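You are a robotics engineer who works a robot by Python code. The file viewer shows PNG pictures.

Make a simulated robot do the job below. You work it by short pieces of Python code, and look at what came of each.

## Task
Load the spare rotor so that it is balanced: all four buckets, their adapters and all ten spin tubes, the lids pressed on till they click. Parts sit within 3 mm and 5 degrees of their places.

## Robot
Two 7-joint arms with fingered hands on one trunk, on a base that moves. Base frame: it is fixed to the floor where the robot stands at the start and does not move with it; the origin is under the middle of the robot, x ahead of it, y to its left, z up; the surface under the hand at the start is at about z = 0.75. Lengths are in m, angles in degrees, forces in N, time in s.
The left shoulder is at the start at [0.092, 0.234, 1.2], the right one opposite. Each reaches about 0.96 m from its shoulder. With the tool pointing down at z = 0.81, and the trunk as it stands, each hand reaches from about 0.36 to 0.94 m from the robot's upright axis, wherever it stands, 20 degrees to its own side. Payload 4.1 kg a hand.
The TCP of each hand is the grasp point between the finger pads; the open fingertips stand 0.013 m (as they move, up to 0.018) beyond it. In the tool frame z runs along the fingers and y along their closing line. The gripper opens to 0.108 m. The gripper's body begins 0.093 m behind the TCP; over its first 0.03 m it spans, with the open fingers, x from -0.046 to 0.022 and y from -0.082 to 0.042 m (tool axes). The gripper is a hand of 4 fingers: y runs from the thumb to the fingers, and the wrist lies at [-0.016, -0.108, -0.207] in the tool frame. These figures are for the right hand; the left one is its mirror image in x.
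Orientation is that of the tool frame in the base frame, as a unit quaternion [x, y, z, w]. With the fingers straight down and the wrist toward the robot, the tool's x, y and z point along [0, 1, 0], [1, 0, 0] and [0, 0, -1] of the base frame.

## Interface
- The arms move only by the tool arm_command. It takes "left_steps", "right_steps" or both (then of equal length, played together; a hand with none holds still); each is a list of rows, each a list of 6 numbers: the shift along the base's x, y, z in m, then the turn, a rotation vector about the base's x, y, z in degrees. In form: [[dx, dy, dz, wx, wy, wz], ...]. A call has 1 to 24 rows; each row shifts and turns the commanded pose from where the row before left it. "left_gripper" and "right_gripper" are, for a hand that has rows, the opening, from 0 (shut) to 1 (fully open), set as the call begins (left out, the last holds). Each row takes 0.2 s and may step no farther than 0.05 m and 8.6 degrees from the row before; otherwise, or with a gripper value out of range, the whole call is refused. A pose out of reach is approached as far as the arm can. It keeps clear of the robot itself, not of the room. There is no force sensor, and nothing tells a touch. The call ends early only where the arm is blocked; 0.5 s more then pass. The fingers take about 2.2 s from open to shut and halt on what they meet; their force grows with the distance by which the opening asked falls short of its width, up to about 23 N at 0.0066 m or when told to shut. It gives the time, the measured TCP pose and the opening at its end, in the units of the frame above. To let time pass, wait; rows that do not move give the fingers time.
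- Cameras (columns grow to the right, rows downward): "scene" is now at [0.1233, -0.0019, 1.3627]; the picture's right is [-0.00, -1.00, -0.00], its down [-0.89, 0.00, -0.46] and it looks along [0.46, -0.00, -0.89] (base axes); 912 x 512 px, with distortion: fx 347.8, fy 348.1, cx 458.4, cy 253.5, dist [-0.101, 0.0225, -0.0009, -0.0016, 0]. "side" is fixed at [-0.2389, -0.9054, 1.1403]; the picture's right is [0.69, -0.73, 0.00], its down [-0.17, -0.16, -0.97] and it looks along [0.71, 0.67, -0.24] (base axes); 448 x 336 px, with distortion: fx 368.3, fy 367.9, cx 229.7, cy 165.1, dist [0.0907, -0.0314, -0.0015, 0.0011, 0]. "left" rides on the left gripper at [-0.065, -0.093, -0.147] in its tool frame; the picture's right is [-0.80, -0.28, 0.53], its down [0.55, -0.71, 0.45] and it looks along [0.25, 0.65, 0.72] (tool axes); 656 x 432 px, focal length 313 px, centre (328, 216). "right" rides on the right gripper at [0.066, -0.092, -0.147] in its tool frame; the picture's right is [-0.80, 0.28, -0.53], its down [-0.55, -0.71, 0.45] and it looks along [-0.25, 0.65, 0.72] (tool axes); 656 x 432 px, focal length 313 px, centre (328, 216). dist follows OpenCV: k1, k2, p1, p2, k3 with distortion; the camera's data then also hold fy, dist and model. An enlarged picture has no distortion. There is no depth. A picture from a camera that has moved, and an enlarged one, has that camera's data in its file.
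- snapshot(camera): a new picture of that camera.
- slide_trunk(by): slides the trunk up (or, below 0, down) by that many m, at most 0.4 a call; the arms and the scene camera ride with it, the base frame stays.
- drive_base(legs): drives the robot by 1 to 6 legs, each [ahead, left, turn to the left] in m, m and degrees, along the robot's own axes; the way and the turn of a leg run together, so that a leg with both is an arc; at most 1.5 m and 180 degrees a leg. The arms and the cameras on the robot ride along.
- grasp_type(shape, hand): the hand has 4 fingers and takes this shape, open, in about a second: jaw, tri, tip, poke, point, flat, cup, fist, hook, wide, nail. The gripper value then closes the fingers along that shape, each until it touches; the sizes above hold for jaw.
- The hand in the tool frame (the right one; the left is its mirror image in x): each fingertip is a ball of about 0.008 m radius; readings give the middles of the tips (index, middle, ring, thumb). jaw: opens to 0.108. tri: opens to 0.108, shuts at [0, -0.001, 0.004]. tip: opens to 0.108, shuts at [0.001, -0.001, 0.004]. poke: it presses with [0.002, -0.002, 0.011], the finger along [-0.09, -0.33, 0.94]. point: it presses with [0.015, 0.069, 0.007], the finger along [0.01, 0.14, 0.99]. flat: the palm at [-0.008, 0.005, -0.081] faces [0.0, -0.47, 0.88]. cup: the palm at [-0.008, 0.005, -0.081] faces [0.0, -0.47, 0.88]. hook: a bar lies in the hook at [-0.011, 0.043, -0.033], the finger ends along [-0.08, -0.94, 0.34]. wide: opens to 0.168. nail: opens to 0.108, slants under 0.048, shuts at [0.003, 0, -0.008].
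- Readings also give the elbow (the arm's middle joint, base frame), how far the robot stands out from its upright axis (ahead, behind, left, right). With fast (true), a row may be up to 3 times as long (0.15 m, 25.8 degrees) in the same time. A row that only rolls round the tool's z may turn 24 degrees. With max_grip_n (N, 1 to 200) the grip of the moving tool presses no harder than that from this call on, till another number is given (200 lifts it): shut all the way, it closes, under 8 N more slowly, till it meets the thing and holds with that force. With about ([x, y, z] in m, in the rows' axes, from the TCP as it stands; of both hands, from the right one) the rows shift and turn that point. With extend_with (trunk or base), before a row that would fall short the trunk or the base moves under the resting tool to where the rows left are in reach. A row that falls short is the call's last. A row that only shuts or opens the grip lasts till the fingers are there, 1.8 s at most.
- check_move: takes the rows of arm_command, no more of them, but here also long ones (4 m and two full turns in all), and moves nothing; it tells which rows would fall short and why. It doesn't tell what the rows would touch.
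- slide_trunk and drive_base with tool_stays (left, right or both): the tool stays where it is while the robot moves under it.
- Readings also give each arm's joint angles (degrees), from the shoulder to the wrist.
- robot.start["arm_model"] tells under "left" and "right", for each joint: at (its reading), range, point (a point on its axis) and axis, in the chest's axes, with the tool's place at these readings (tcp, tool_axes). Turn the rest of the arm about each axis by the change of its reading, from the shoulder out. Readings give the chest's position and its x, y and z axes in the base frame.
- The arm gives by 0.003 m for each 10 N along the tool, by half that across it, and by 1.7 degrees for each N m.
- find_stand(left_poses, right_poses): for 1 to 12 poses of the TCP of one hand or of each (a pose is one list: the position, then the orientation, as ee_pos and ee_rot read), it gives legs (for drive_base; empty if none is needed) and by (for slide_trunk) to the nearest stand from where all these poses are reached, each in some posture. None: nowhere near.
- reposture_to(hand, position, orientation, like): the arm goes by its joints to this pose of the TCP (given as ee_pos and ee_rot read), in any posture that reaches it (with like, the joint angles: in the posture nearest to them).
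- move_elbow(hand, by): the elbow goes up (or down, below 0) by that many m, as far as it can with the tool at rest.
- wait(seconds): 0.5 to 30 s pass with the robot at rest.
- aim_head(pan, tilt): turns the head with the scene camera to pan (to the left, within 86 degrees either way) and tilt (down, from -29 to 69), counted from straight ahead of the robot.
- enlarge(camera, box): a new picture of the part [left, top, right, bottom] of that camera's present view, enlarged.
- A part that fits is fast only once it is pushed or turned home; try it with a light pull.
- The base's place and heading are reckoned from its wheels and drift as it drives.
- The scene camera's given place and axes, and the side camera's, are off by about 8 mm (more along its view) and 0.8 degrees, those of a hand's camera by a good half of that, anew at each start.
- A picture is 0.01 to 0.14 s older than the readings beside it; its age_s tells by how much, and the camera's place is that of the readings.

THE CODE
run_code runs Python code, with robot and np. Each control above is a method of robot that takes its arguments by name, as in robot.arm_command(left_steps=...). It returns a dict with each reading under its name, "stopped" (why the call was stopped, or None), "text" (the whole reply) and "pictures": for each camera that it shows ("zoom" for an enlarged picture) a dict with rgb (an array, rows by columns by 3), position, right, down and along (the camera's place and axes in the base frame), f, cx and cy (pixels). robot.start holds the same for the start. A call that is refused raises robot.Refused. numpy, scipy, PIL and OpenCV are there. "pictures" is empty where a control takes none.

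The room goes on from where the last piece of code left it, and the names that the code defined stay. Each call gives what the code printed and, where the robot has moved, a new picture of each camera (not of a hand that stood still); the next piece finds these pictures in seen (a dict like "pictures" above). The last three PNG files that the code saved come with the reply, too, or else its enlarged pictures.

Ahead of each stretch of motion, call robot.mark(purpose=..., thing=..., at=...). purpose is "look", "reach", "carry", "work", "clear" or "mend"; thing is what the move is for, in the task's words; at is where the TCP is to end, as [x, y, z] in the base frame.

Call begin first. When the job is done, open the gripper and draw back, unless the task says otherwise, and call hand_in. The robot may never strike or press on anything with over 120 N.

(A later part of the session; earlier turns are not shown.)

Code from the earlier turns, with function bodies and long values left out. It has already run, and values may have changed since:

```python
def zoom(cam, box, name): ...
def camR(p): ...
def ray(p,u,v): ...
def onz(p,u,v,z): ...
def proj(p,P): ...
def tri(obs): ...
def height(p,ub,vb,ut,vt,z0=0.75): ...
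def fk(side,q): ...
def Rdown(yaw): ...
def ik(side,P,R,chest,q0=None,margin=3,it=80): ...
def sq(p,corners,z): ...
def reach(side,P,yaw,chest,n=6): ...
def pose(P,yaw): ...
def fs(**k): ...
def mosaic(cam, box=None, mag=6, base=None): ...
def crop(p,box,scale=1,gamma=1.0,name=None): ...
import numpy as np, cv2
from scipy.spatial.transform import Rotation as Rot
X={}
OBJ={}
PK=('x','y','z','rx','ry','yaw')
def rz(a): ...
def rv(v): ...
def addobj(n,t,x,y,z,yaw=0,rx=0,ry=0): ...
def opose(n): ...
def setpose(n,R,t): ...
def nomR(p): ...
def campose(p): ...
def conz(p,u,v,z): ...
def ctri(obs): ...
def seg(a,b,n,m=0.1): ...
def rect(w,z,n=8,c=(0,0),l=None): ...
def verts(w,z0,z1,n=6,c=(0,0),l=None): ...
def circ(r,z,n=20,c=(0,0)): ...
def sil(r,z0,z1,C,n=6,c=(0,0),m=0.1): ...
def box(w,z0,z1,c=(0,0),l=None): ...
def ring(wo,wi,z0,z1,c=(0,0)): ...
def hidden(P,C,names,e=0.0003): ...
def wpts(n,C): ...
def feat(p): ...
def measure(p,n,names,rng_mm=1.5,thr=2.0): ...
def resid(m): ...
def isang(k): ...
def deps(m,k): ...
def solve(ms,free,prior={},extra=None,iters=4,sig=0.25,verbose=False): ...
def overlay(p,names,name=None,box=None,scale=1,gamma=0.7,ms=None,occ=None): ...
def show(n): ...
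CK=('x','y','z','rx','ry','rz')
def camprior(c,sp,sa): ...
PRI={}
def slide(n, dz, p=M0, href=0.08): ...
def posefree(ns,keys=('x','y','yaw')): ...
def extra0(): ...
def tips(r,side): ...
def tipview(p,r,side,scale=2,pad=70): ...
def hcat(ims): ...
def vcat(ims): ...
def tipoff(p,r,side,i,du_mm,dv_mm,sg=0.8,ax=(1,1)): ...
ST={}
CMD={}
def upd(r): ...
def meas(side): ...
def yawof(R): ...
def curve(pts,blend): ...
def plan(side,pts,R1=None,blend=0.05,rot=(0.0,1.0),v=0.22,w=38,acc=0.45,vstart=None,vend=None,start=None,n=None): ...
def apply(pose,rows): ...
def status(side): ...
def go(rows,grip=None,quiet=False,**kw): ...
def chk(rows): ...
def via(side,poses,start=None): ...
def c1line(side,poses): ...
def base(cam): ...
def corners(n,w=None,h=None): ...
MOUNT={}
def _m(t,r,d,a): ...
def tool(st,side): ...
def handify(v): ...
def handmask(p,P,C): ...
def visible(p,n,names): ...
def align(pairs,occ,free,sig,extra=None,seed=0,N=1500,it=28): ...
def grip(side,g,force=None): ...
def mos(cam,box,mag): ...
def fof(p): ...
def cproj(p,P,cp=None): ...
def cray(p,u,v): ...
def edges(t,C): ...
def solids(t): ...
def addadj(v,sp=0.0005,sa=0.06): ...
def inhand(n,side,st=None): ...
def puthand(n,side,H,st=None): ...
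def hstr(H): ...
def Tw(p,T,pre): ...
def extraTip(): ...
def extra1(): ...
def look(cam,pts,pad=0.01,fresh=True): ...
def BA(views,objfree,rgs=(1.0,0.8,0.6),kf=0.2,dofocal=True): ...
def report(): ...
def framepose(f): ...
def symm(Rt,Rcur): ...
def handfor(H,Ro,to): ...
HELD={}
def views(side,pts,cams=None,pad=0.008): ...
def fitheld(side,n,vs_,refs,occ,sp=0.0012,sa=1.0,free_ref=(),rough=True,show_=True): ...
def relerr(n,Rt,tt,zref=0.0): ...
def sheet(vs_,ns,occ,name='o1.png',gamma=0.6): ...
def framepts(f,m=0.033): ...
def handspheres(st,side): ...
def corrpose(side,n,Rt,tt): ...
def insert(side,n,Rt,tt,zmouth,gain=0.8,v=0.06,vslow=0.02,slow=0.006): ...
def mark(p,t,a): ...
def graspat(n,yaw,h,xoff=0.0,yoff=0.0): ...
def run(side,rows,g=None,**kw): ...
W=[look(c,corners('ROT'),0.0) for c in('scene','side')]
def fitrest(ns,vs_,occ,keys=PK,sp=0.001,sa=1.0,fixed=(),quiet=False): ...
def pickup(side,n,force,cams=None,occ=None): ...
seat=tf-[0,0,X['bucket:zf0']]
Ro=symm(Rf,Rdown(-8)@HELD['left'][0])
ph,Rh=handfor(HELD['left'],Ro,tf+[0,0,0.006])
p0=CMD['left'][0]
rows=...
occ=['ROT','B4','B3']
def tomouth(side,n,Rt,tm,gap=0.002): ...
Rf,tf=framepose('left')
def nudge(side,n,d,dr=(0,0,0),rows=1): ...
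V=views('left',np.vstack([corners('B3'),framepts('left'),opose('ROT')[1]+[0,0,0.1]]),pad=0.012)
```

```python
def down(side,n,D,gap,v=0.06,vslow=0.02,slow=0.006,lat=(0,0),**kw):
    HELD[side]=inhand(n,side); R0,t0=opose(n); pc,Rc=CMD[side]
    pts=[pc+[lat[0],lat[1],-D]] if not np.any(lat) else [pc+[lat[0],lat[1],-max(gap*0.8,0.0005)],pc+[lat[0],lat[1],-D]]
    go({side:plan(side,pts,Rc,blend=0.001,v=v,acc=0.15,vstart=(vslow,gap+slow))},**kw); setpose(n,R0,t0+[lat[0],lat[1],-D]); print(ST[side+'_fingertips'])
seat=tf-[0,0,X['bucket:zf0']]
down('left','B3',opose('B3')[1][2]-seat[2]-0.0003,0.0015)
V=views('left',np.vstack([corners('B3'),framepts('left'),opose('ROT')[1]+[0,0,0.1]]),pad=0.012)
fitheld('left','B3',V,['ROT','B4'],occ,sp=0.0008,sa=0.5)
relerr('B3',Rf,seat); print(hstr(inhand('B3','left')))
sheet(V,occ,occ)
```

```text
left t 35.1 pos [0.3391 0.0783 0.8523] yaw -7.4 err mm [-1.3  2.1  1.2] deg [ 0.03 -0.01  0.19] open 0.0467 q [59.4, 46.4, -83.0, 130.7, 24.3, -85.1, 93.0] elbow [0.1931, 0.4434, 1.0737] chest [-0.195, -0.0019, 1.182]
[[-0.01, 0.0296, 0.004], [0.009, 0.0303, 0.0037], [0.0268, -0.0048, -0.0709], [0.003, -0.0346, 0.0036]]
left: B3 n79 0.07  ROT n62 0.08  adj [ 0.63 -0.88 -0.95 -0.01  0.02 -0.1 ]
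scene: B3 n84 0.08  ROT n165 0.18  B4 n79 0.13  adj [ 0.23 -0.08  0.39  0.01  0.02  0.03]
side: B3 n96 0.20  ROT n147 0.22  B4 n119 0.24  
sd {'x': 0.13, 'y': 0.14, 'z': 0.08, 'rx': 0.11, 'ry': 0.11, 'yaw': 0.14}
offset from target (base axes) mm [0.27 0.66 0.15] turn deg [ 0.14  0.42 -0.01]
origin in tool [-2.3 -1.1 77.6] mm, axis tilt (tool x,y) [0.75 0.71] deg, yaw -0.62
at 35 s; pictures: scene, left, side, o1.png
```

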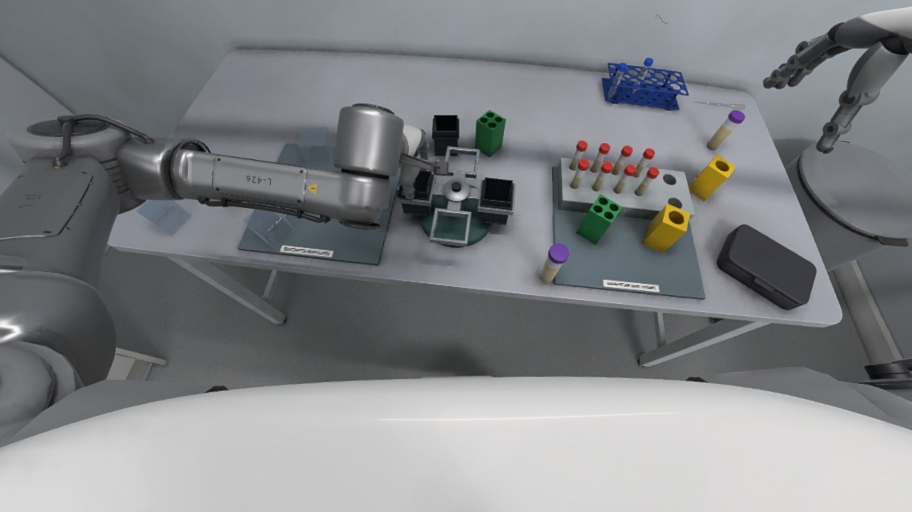

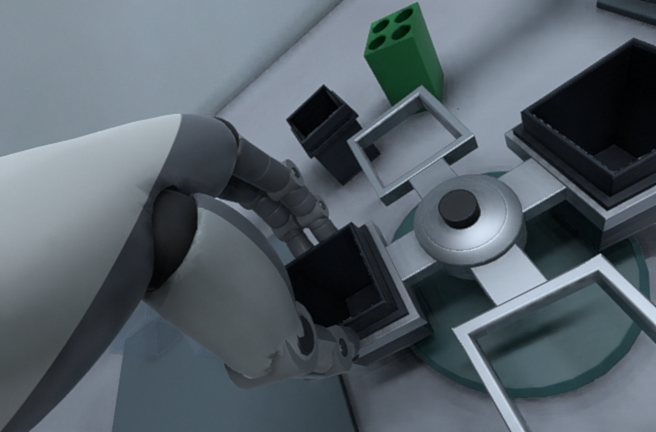

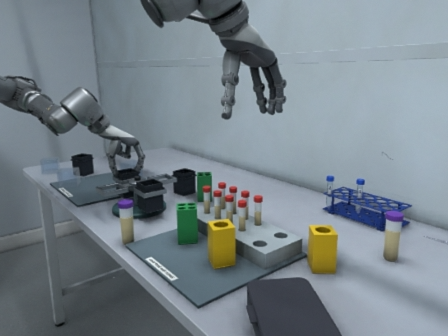

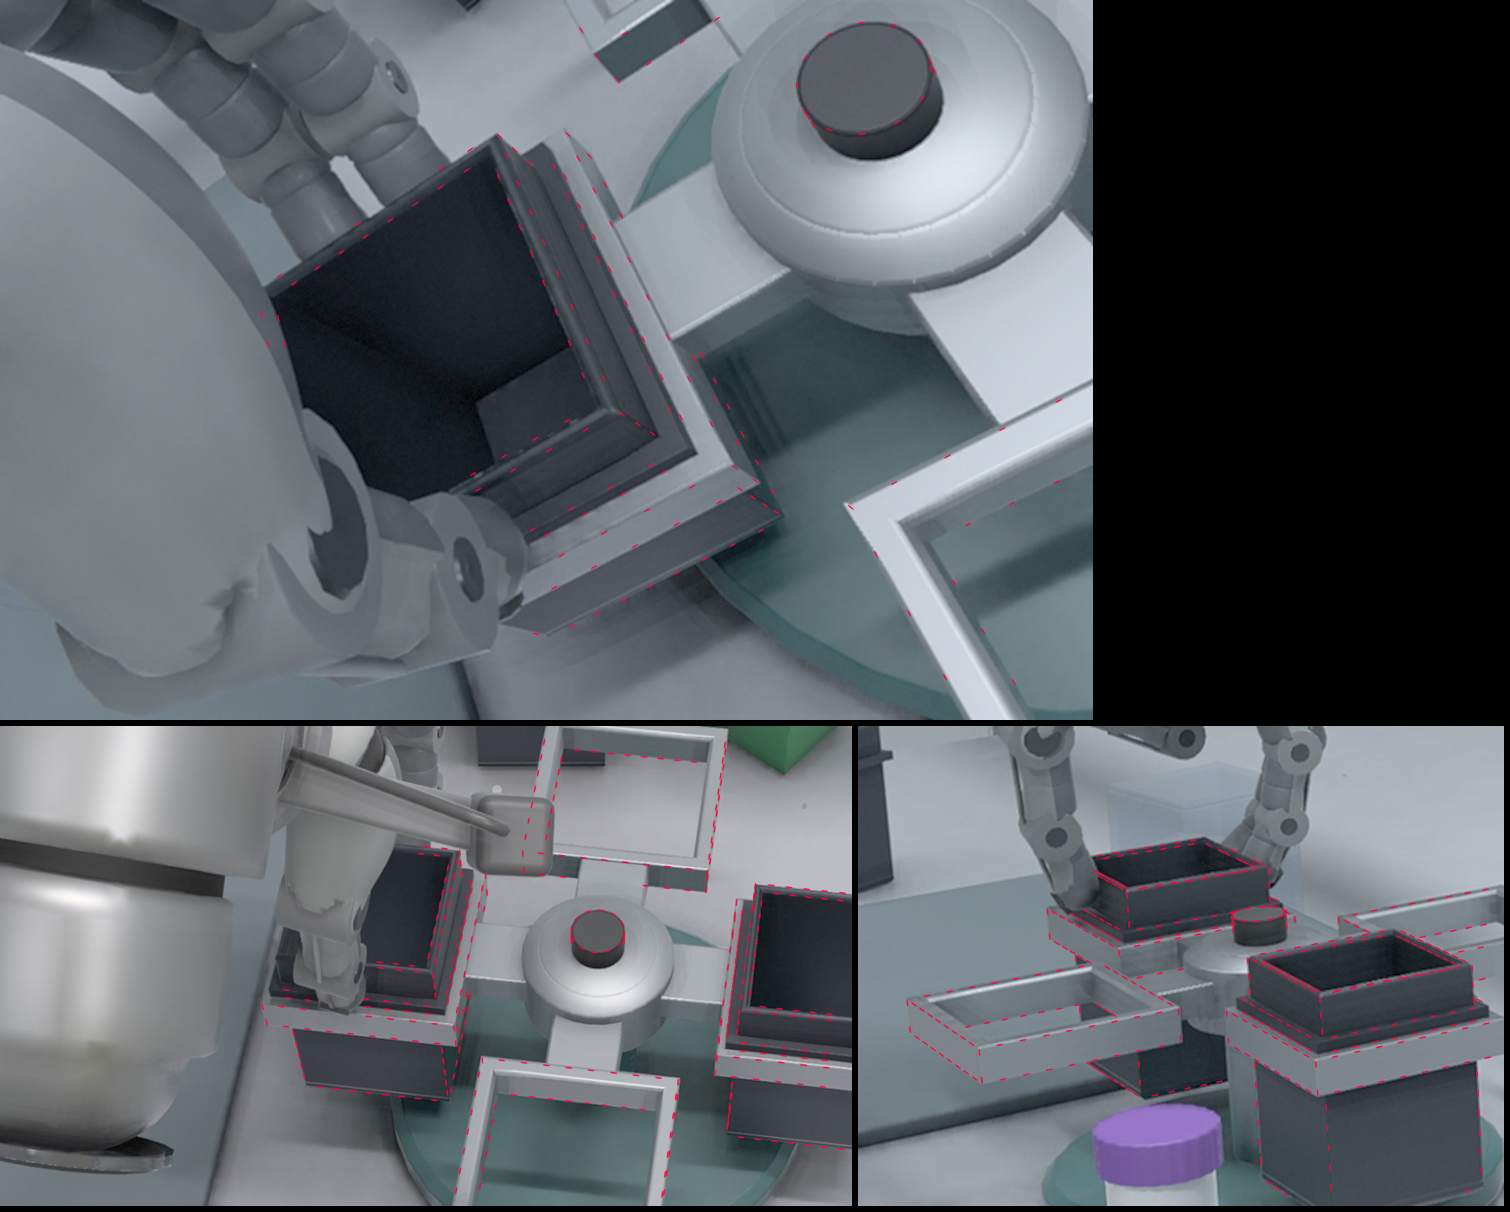

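```python
def reachto(side,tg,Rg,zs,ze=None,g=None,rotm=(0.04,0.05)):
    p0=CMD[side][0]; ze=ze or zs
    rows=plan(side,[[p0[0],p0[1],zs],[tg[0],tg[1],ze],tg],Rg,blend=[(min(0.06,(zs-p0[2])*0.62),0.08),(0.08,min(0.06,(ze-tg[2])*0.58))],rot=('m',*rotm),vend=(0.07,0.015),vstart=(0.1,0.01))
    run(side,rows,g)
def checkpre(side,n,occ=None,name='o1.png'):
    V=views(side,np.vstack([corners(n),tips(ST,side)[[0,1,3]]]),[side,'side'],pad=0.008); occ=occ or [n]
    a=addadj(V[0],0.001,0.1); align([(V[0],n)],occ,a[:3],[0.0015]*3); d=np.array([X[k] for k in a[:3]]); print('adj',(d*1e3).round(2))
    p,R=meas(side); Ro,t=opose(n); print('true in-hand',hstr((R.T@Ro,R.T@(t-p-d))))
    if name: sheet(V,[n],occ,name)
    return V
mark('clear','bucket in the left frame',CMD['left'][0]+[0,0,0.05])
grip('left',0.07/0.108)
tg,Rg=graspat('B2',19.5,0.0755,0.001); tg+=[0.0008,-0.0008,0]
mark('reach','third bucket',tg)
reachto('left',tg,Rg,0.905)
V=checkpre('left','B2')
Rf,tf=framepose('near')
print(c1line('left',[(tg+[0,0,0.12],19.5),(tf+[0,0,0.12],-8),(tf+[0,0,0.018],-8)]))
q=ST['left_joint angles']
for P,yw in [(tg+[0,0,0.12],19.5),((tg+tf)/2+[0,0,0.12],5),(tf+[0,0,0.12],-8),(tf+[0,0,0.018],-8)]:
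    q,e,el=ik('left',P,Rdown(yw),np.array(ST['chest position']),q); print(q.round(0),round(e,4),el)
```

```text
t 36.5 open 0.0699 [[-0.0099, 0.0421, 0.003], [0.0093, 0.0434, 0.0039], [0.0272, -0.0078, -0.0605], [0.0052, -0.0426, 0.0035]] [0.3399 0.0772 0.8518]
left t 40.5 pos [0.3953 0.4987 0.8263] yaw 19.6 err mm [-1.3  1.   1.2] deg [0.16 0.03 0.13] open 0.0701 q [42.7, 85.5, -74.6, 111.0, 31.7, -46.2, 87.1] elbow [0.004, 0.603, 1.1754] chest [-0.1952, 0.0014, 1.1805]
adj [ 1.6   0.21 -1.42]
true in-hand origin in tool [ 0.8 -1.2 75.3] mm, axis tilt (tool x,y) [0.16 0.03] deg, yaw -0.12
left hand would fall short: row 2, 3 (row 2: joint 4, 6 at its end (1 is at the shoulder); short by 0.205 m and 11.0 degrees; another posture of the arm reaches the last pose; with extend_with the robot looks for a place from which the rows are in reach)
[ 54.  95. -73. 119.  49. -52.  78.] 0.0 [-0.0146  0.6073  1.2414]
[  26.   41.  -23.  141.   28. -112.   56.] 0.0006 [0.0626 0.4683 0.9323]
[  62.   31.  -70.  141.   36. -112.   97.] 0.0168 [0.2299 0.35   1.052 ]
[  53.   33.  -83.  137.   18. -103.   97.] 0.0 [0.1944 0.3735 0.9999]
at 41 s; pictures: scene, left, side, o1.png
```

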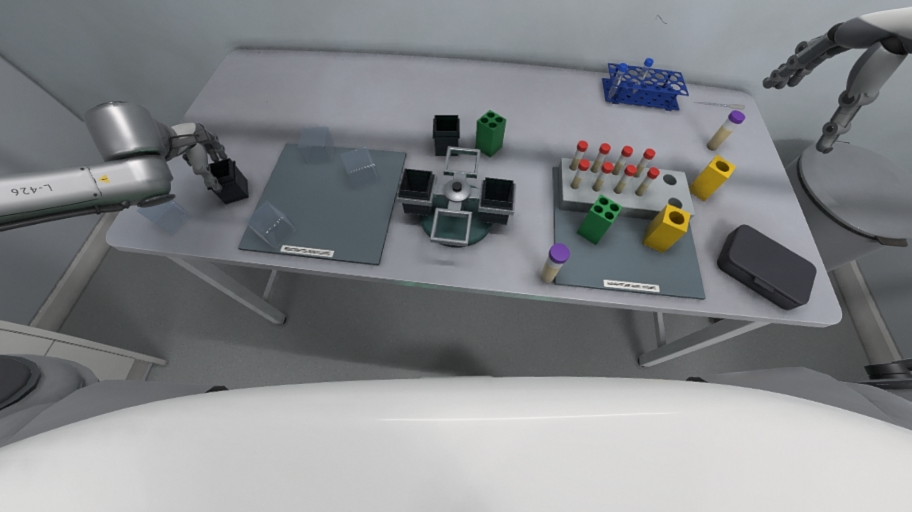

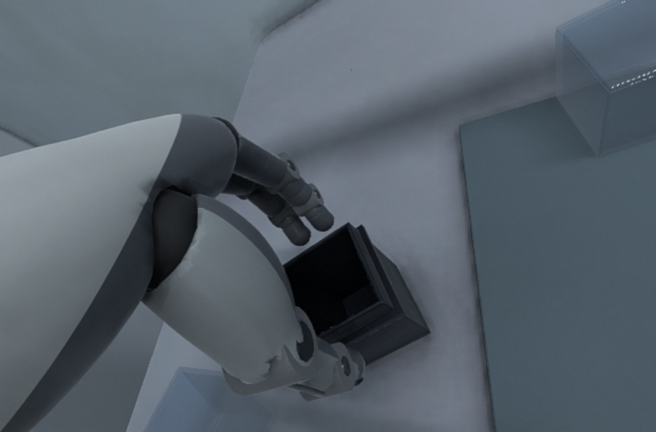

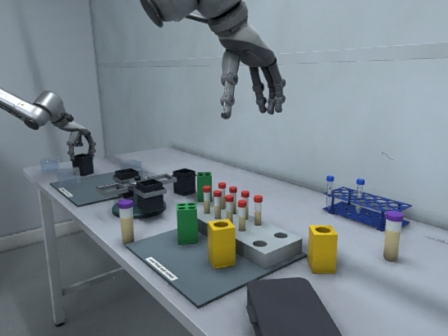

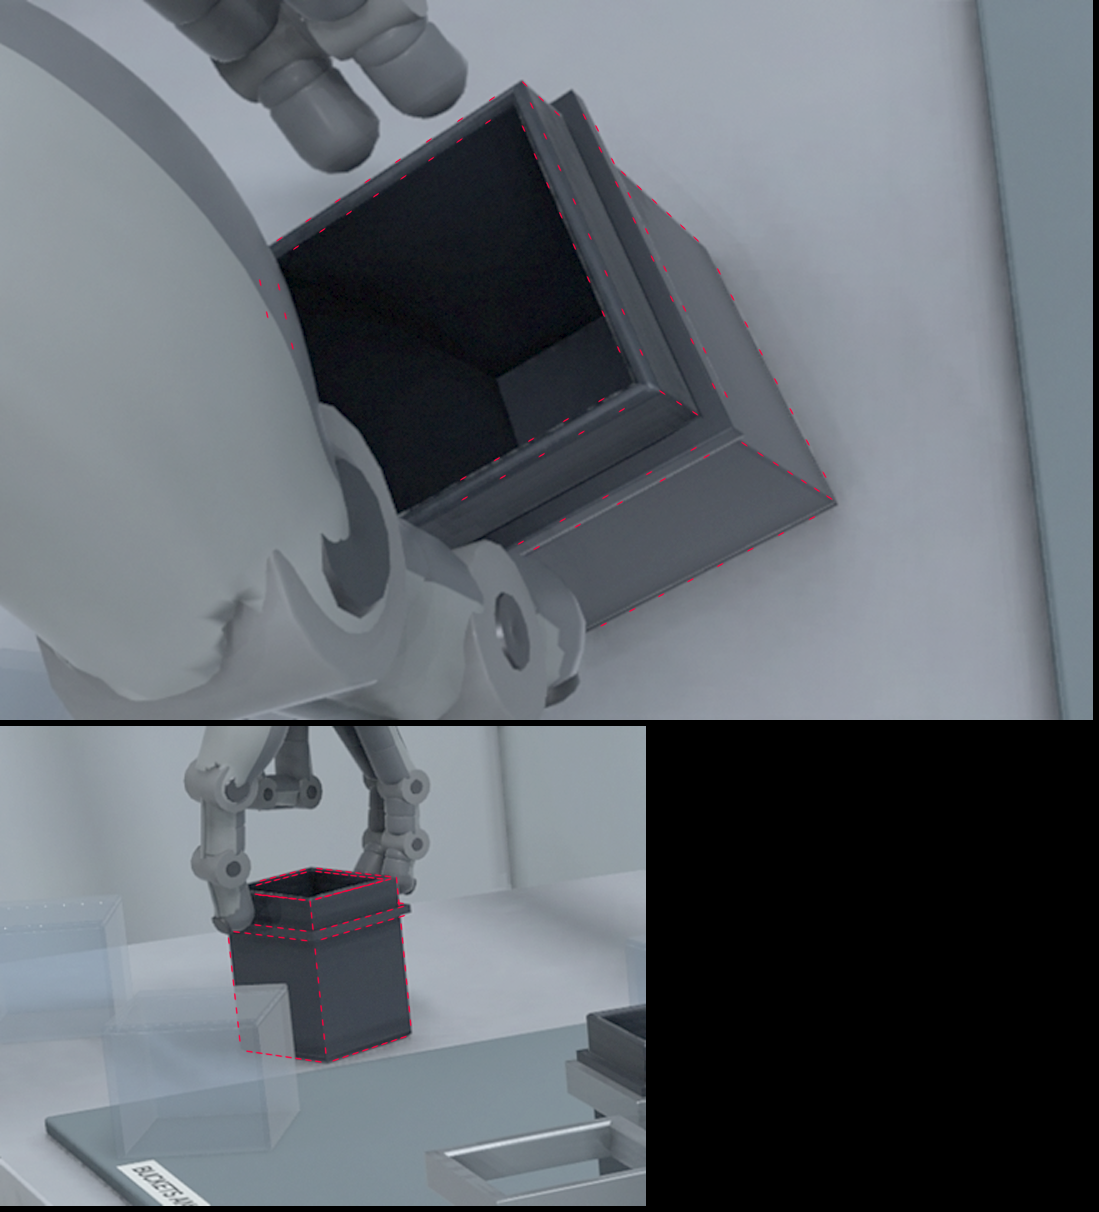

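```python
def simq(side,rows,every=3):
    q=np.array(ST[side+'_joint angles']); P=CMD[side]; out=[]
    for i,r in enumerate(rows):
        P=apply(P,[r]); q,e,el=ik(side,P[0],P[1],np.array(ST['chest position']),q)
        if i%every==0 or i==len(rows)-1: print(i,P[0],q.round(0),round(e,4))
Rf,tf=framepose('near'); p0=CMD['left'][0]; ph=tf+[0,0,0.082]
rows=plan('left',[[p0[0],p0[1],0.945],[ph[0],ph[1],0.955],ph],Rdown(-98),blend=[(0.07,0.08),(0.08,0.03)],rot=('m',0.03,0.04),vend=(0.05,0.01),vstart=(0.1,0.01))
print(len(rows),chk({'left':rows})); simq('left',rows)
b=opose('B1')[1]; ff=framepose('far')[1]
print(c1line('left',[(tg+[0,0,0.12],19.5),(tf+[0,0,0.12],-98),(tf+[0,0,0.018],-98),(tf+[0,0,0.07],-98),(b+[0,0,0.15],-90),(b+[0,0,0.075],-90),(b+[0,0,0.19],-90),(ff+[0,0,0.1],-98),(ff+[0,0,0.018],-98)]))
```

```text
21 every row is in reach
left fingertips at the last pose, as now bent (base frame): [[0.234, -0.029, 0.911], [0.253, -0.033, 0.911], [0.277, 0.016, 0.975], [0.26, 0.053, 0.911]]
0 [0.3966 0.4977 0.8357] [ 43.  86. -75. 112.  33. -47.  86.] 0.0002
3 [0.3886 0.471  0.9338] [ 53.  95. -74. 120.  50. -43.  66.] 0.0
6 [0.3609 0.3784 0.9475] [ 57.  95. -74. 129.  56. -40.  50.] 0.0
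9 [0.3359 0.2948 0.9492] [ 62.  91. -75. 134.  65. -38.  31.] 0.0
12 [0.3109 0.2114 0.9509] [ 68.  83. -76. 136.  77. -39.  13.] 0.0
15 [0.283  0.118  0.9528] [ 74.  70. -77. 136.  88. -43.  -2.] 0.0
18 [0.2521 0.0147 0.9366] [ 77.  54. -79. 132.  87. -46.  -5.] 0.0
20 [0.2509 0.0109 0.9146] [ 75.  52. -80. 132.  83. -45.  -5.] 0.0001
every row is in reach
at 41 s; pictures: scene, side
```

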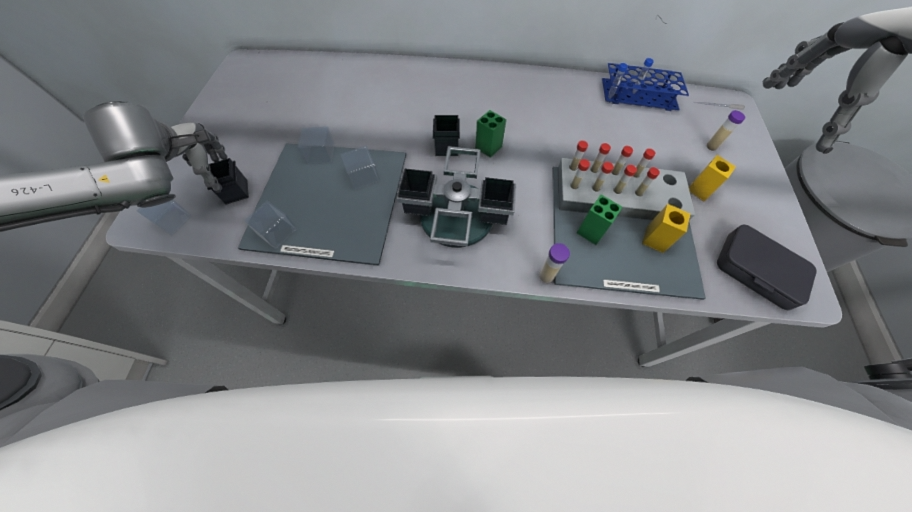

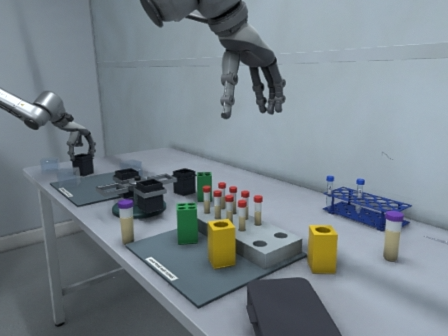

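```python
def carry(side,n,Rt,tm,yaw,zs,ze=None,gap=0.005,bias=(0,0,0),rotm=(0.03,0.04),mid=None,v=0.22):
    H=HELD[side]
    if OBJ[n] in('red','purple'):
        R0=Rdown(yaw); ax=R0@H[0][:,2]; Rh=Rot.from_rotvec(np.cross(ax,Rt[:,2])).as_matrix()@R0; ph=tm+[0,0,gap]-Rh@H[1]
    else:
        ph,Rh=handfor(H,symm(Rt,Rdown(yaw)@H[0]),tm+[0,0,gap])
    ph=ph+bias; p0=CMD[side][0]; ze=ze or zs
    pts=[[p0[0],p0[1],zs]]+([mid] if mid is not None else [])+[[ph[0],ph[1],ze],ph]
    bl=[(min(0.07,(zs-p0[2])*0.55),0.08)]+([0.15] if mid is not None else [])+[(0.08,(ze-ph[2])*0.7)]
    rows=plan(side,pts,Rh,blend=bl,rot=('m',*rotm),vend=(0.05,0.01),vstart=(0.1,0.01),v=v)
    run(side,rows); print(ST[side+'_fingertips']); puthand(n,side,H)
def meashover(side,n,f,refs,occ,Rt,tt,sp=0.0012,sa=1.0,img=True,cams=None):
    V=views(side,np.vstack([corners(n),framepts(f)]),cams,pad=0.014)
    fitheld(side,n,V,refs,occ,sp=sp,sa=sa); e=relerr(n,Rt,tt); print(hstr(inhand(n,side)))
    if img: sheet(V,occ,occ)
    return V,e
V=pickup('left','B2',15)
seat=tf-[0,0,X['bucket:zf0']]
mark('carry','third bucket to the near frame',seat+[0,0,0.076])
carry('left','B2',Rf,tf,-98,0.945,0.955,bias=(0.0008,0,-0.0005))
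occ=['ROT','B4','B3','B2']
V,e=meashover('left','B2','near',occ[:3],occ,Rf,tf)
```

```text
t 42.2 open 0.047 [[-0.0086, 0.0308, 0.0034], [0.0093, 0.0304, 0.0041], [0.027, -0.0079, -0.065], [0.0027, -0.033, 0.0027]] [0.3953 0.4988 0.8262]
n 95 median |r| mm 0.062 inl 0.99
origin in tool [ 0.9 -1.1 75.7] mm, axis tilt (tool x,y) [0.08 0.4 ] deg, yaw -0.02
left t 47.7 pos [0.2508 0.0106 0.9146] yaw -97.8 err mm [0.1 0.1 1.8] deg [-0.05  0.06  0.16] open 0.0461 q [74.7, 52.8, -80.1, 132.6, 82.3, -44.5, -4.3] elbow [0.2126, 0.451, 1.1749] chest [-0.1935, -0.0003, 1.1803]
[[-0.0086, 0.0308, 0.0034], [0.0093, 0.0304, 0.0041], [0.0268, -0.0035, -0.0701], [0.0027, -0.033, 0.0027]]
left: B2 n95 0.05  ROT n43 0.15  adj [-0.48  0.79 -0.68  0.08  0.03  0.01]
scene: B2 n116 0.08  ROT n115 0.26  B4 n102 0.13  B3 n55 0.11  adj [ 0.12  0.08  0.46  0.02  0.01 -0.02]
side: B2 n106 0.16  ROT n98 0.22  B4 n59 0.21  B3 n71 0.22  
sd {'x': 0.09, 'y': 0.13, 'z': 0.09, 'rx': 0.1, 'ry': 0.08, 'yaw': 0.11}
offset from target (base axes) mm [0.49 1.68 6.15] turn deg [-0.37 -0.04 -0.39]
origin in tool [ 0.3 -2.7 75.8] mm, axis tilt (tool x,y) [-0.05  0.1 ] deg, yaw -0.57
at 48 s; pictures: scene, left, side, o1.png
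```

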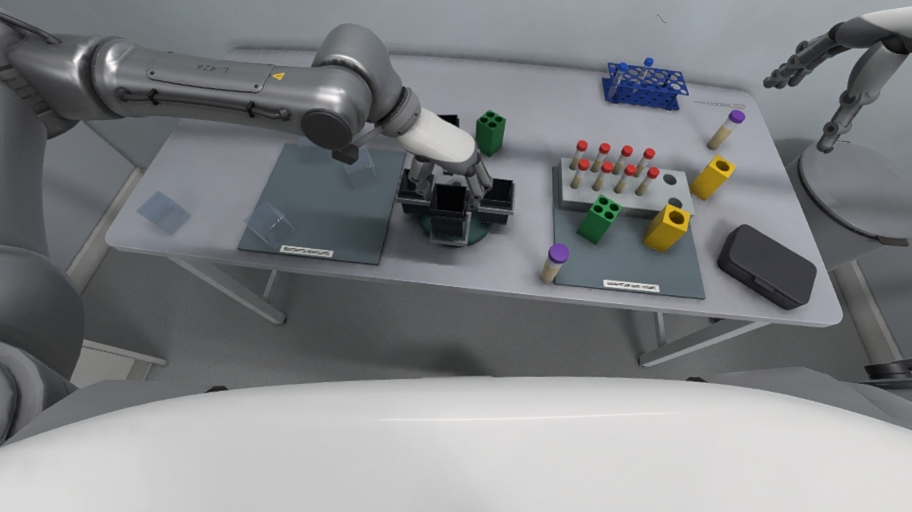

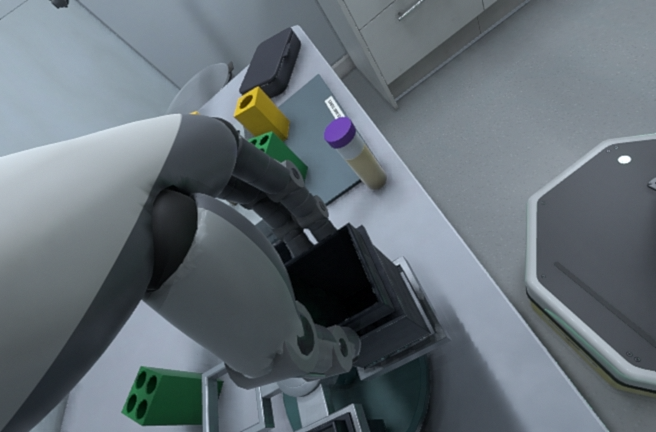

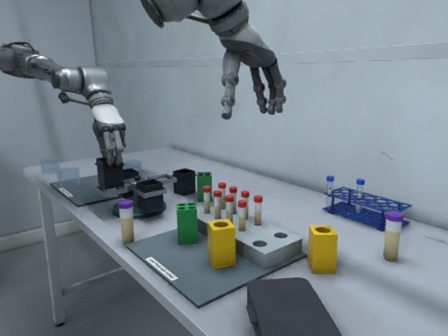

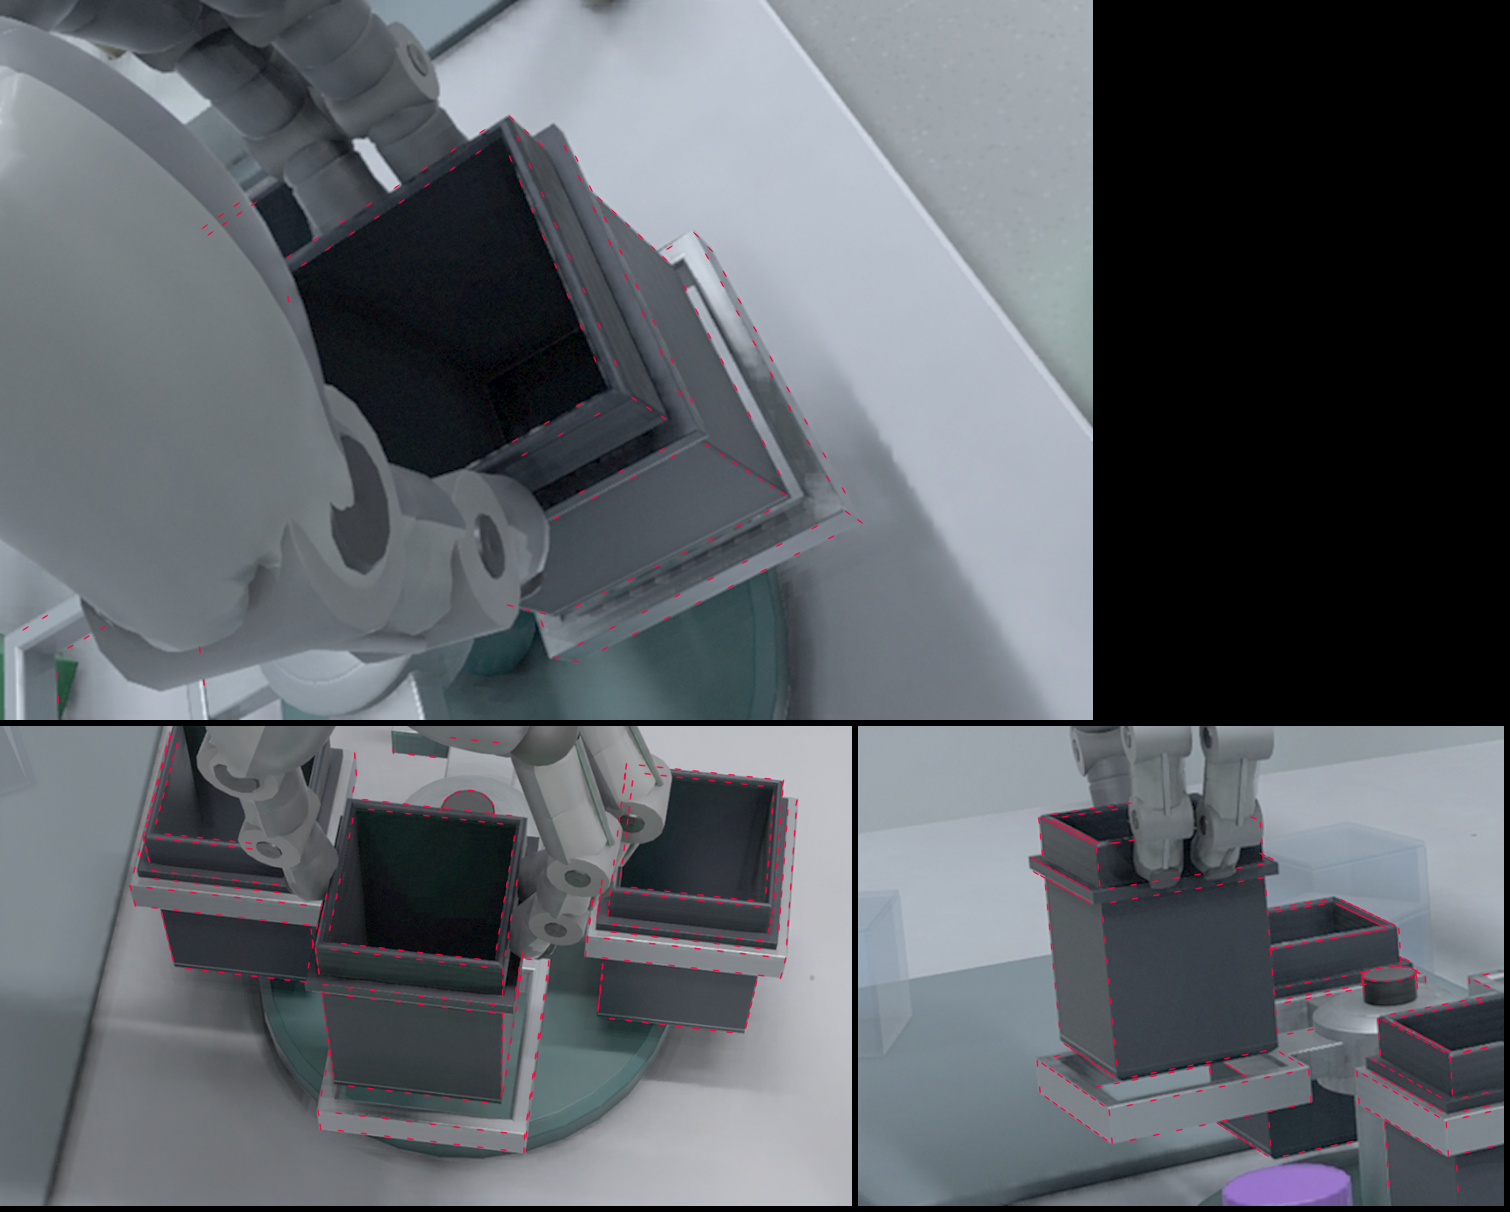

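```python
def lineup(side,n,e,dz,gain=0.75,rgain=0.8):
    d,a=e; dr=-a*rgain
    if OBJ[n] in('red','purple'): dr[2]=0
    if np.linalg.norm(dr)<0.35: dr=dr*0
    nudge(side,n,np.array([-d[0]*gain,-d[1]*gain,-dz]),dr,rows=2 if dz>0.002 else 1)
lineup('left','B2',e,e[0][2]-0.002)
V,e=meashover('left','B2','near',occ[:3],occ,Rf,tf,0.0008,0.5,img=False)
if np.abs(e[0][:2]).max()<0.0009:
    down('left','B2',opose('B2')[1][2]-seat[2]-0.0002,e[0][2])
    V,e=meashover('left','B2','near',occ[:3],occ,Rf,seat,0.0008,0.5)
else: sheet(V,occ,occ)
```

```text
left t 48.6 pos [0.249  0.0091 0.9105] yaw -97.3 err mm [-1.4  0.3  1.8] deg [-0.33  0.14  0.31] open 0.0458 q [74.1, 52.4, -80.4, 132.6, 80.7, -44.4, -3.0] elbow [0.2088, 0.4507, 1.173] chest [-0.1934, -0.0003, 1.1803]
dq [-0.6 -0.4 -0.3  0.  -1.6  0.1  1.3]
left: B2 n93 0.07  ROT n47 0.18  B4 n5 0.28  adj [ 0.22  0.76 -1.34  0.12  0.04  0.04]
scene: B2 n114 0.07  ROT n112 0.23  B4 n103 0.13  B3 n59 0.11  adj [ 0.11  0.08  0.46  0.01  0.01 -0.02]
side: B2 n103 0.15  ROT n89 0.22  B4 n60 0.21  B3 n70 0.22  
sd {'x': 0.09, 'y': 0.11, 'z': 0.09, 'rx': 0.1, 'ry': 0.09, 'yaw': 0.11}
offset from target (base axes) mm [-0.67  0.38  1.29] turn deg [-0.25  0.03  0.09]
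origin in tool [ 1.1 -3.  76.5] mm, axis tilt (tool x,y) [-0.08  0.22] deg, yaw -0.55
left t 50.7 pos [0.2484 0.0094 0.8511] yaw -97.3 err mm [-2.   0.6  1.6] deg [-0.34  0.03  0.31] open 0.0459 q [68.1, 49.6, -83.8, 129.2, 73.2, -42.6, -4.4] elbow [0.205, 0.4461, 1.1279] chest [-0.1937, -0.0004, 1.1804]
[[-0.0086, 0.0308, 0.0034], [0.0093, 0.0304, 0.0041], [0.0268, -0.0035, -0.0701], [0.0027, -0.033, 0.0027]]
left: B2 n68 0.06  ROT n32 0.14  adj [-1.69  0.87 -0.91  0.05  0.08 -0.03]
scene: B2 n93 0.12  ROT n65 0.24  B4 n68 0.17  B3 n34 0.16  adj [ 0.45 -0.01  0.12  0.03  0.02 -0.01]
side: B2 n93 0.24  ROT n88 0.20  B4 n80 0.16  B3 n56 0.20  
sd {'x': 0.12, 'y': 0.14, 'z': 0.09, 'rx': 0.1, 'ry': 0.1, 'yaw': 0.14}
offset from target (base axes) mm [-0.45  0.36  0.67] turn deg [-0.1  -0.05 -0.17]
origin in tool [ 1.8 -2.8 75.9] mm, axis tilt (tool x,y) [-0.04  0.37] deg, yaw -0.81
at 51 s; pictures: scene, left, side, o1.png
```

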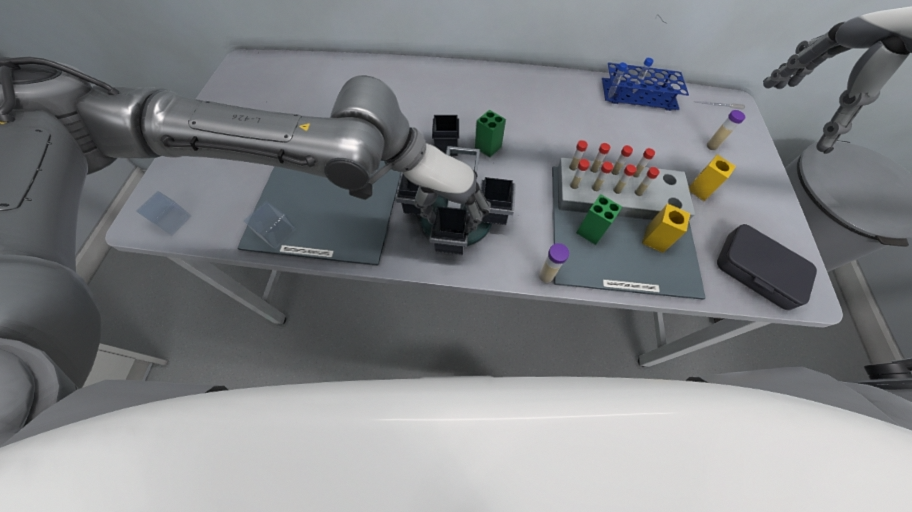

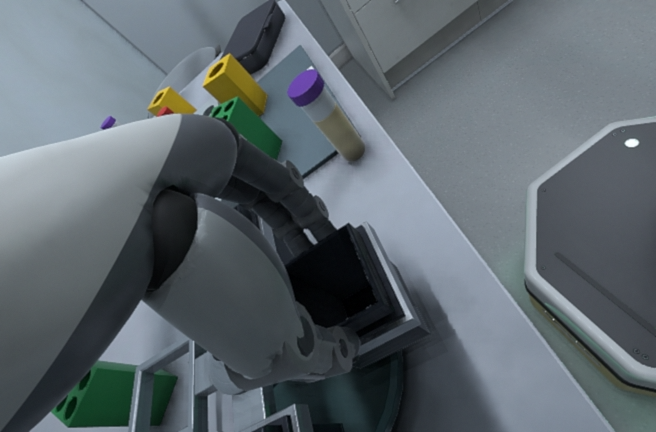

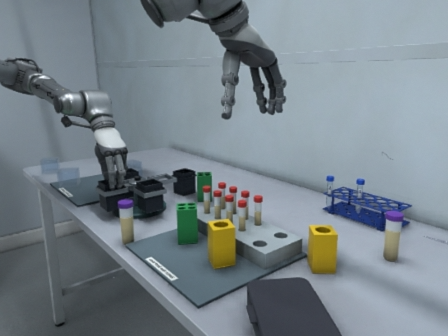

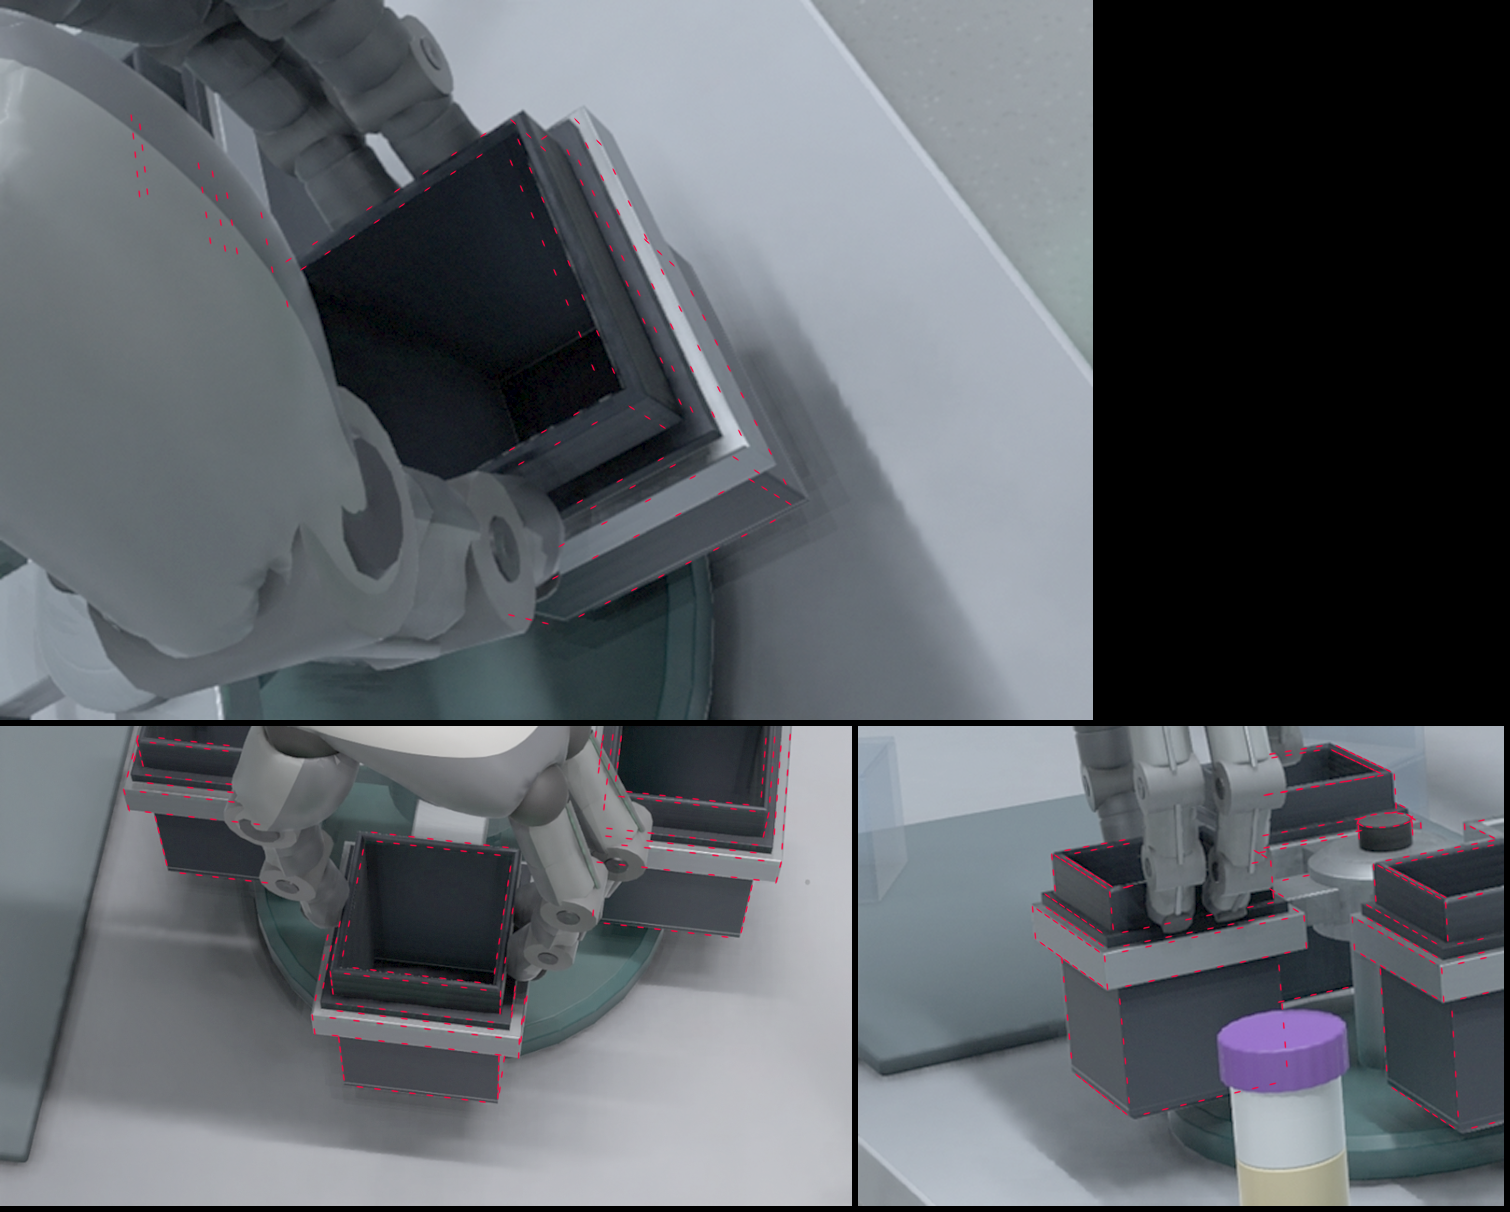

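```python
def fitheld(side,n,vs_,refs,occ,sp=0.0012,sa=1.0,free_ref=(),rough=True,show_=True):
    keys=[k for k in PK if not(k=='yaw' and OBJ[n] in('red','purple'))]; fo=[n+'.'+k for k in keys]; adj=[]
    hv=[v for v in vs_ if v['cam']==side]; ov=[v for v in vs_ if v['cam']!=side]
    for v in vs_:
        if v['cam']!='side':
            a=addadj(v,0.0008,0.1); adj+=a
            if v['cam']!=side and refs: align([(v,r) for r in refs],occ,a[:3],[0.0008]*3,N=600,it=18)
    pr=dict(PRI)
    for k in fo: pr[k]=(X[k],sa*2 if isang(k) else sp*2)
    for k in free_ref: pr[k]=(X[k],1.0 if isang(k) else 0.001)
    sg=[sa if isang(k) else sp for k in fo]
    if hv:
        v=hv[0]; a=addadj(v,0.0008,0.1)
        align([(v,n)],occ,fo,[s*(1 if isang(k) else 0.8) for s,k in zip(sg,fo)])      # the part as the hand camera sees it
        t0=np.array([X[k] for k in fo[:3]]); a0=np.array([X[k] for k in a[:3]])
        # then shift hand and part together against the other views and the resting things
        tie=lambda:((np.array([X[k] for k in fo[:3]])-t0)-(np.array([X[k] for k in a[:3]])-a0))/0.0002
        best=None; X0={k:X[k] for k in fo+a}
        def shifted(pairs):
            pass
        align([(w,n) for w in ov]+[(v,r) for r in refs]+[(v,n)],occ,fo[:3]+a[:3],[0.0012]*6,extra=tie,N=3000,it=32)
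        align([(w,n) for w in vs_]+[(v,r) for r in refs],occ,fo+a[:3],[0.4 if isang(k) else 0.0005 for k in fo]+[0.0004]*3)
    else: align([(v,n) for v in vs_],occ,fo,sg)
    for rg in (0.8,0.6,0.5):
        ms=[]
        for v in vs_:
            for o in [n]+list(refs):
                m=measure(v,o,occ,rg*(0.7 if v['cam'] in MOUNT else 1))
                if m: m['k']=0.3; ms.append(m)
        sd=solve(ms,fo+adj+list(free_ref),pr,iters=2,sig=rg*0.35)
    if show_:
        for v in vs_:
            s=v['cam']+': '
            for m in ms:
                if m['p'] is v: r=resid(m); s+='%s n%d/%d %.2f  '%(m['n'],len(r),len(visible(v,m['n'],occ)[0]),np.median(np.abs(r)))
            if 'adj' in v: s+='adj '+str(np.array([X[v['adj']+'.'+k]*(1 if k[0]=='r' else 1e3) for k in CK]).round(2))
            print(s)
        print('sd',{k.split('.')[1]:round(float(sd[k])*(1 if isang(k) else 1e3),2) for k in fo})
    return ms
for k in CK: X[V[0]['adj']+'.'+k]=0.
puthand('B2','left',HELD['left']); fitheld('left','B2',V,occ[:3],occ); relerr('B2',Rf,seat)
mark('clear','bucket in the near frame',CMD['left'][0]+[0,0,0.05])
grip('left',0.066/0.108)
tg,Rg=graspat('B1',-90.3,0.0752,0.001); tg+=[0.0008,-0.0003,0]
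mark('reach','fourth bucket',tg)
reachto('left',tg,Rg,0.905)
V=checkpre('left','B1')
```

```text
left: B2 n86/90 0.08  ROT n32/35 0.11  adj [ 0.55  0.57 -0.78  0.04 -0.02  0.  ]
scene: B2 n93/101 0.13  ROT n65/70 0.24  B4 n68/80 0.18  B3 n34/35 0.17  adj [ 0.46 -0.03  0.13  0.03  0.02 -0.01]
side: B2 n92/105 0.22  ROT n88/93 0.20  B4 n80/82 0.16  B3 n56/62 0.20  
sd {'x': 0.12, 'y': 0.13, 'z': 0.09, 'rx': 0.1, 'ry': 0.1, 'yaw': 0.13}
offset from target (base axes) mm [-0.46  0.37  0.7 ] turn deg [-0.1  -0.05 -0.06]
t 52.1 open 0.0658 [[-0.0092, 0.0403, 0.0041], [0.0091, 0.0403, 0.0059], [0.0266, -0.0065, -0.0614], [0.004, -0.0412, 0.0031]] [0.2486 0.0111 0.8488]
left t 54.7 pos [0.519  0.0239 0.8233] yaw -90.3 err mm [ 1.3  1.  -1.5] deg [ 0.    0.23 -0.04] open 0.0658 q [72.7, 29.9, -71.9, 66.6, 108.1, -56.2, -51.3] elbow [0.2564, 0.3203, 1.1143] chest [-0.1926, -0.0011, 1.1814]
adj [ 1.09  1.54 -0.03]
true in-hand origin in tool [-1.9  2.2 73.7] mm, axis tilt (tool x,y) [-0.23  0.  ] deg, yaw 0.08
at 55 s; pictures: scene, left, side, o1.png
```

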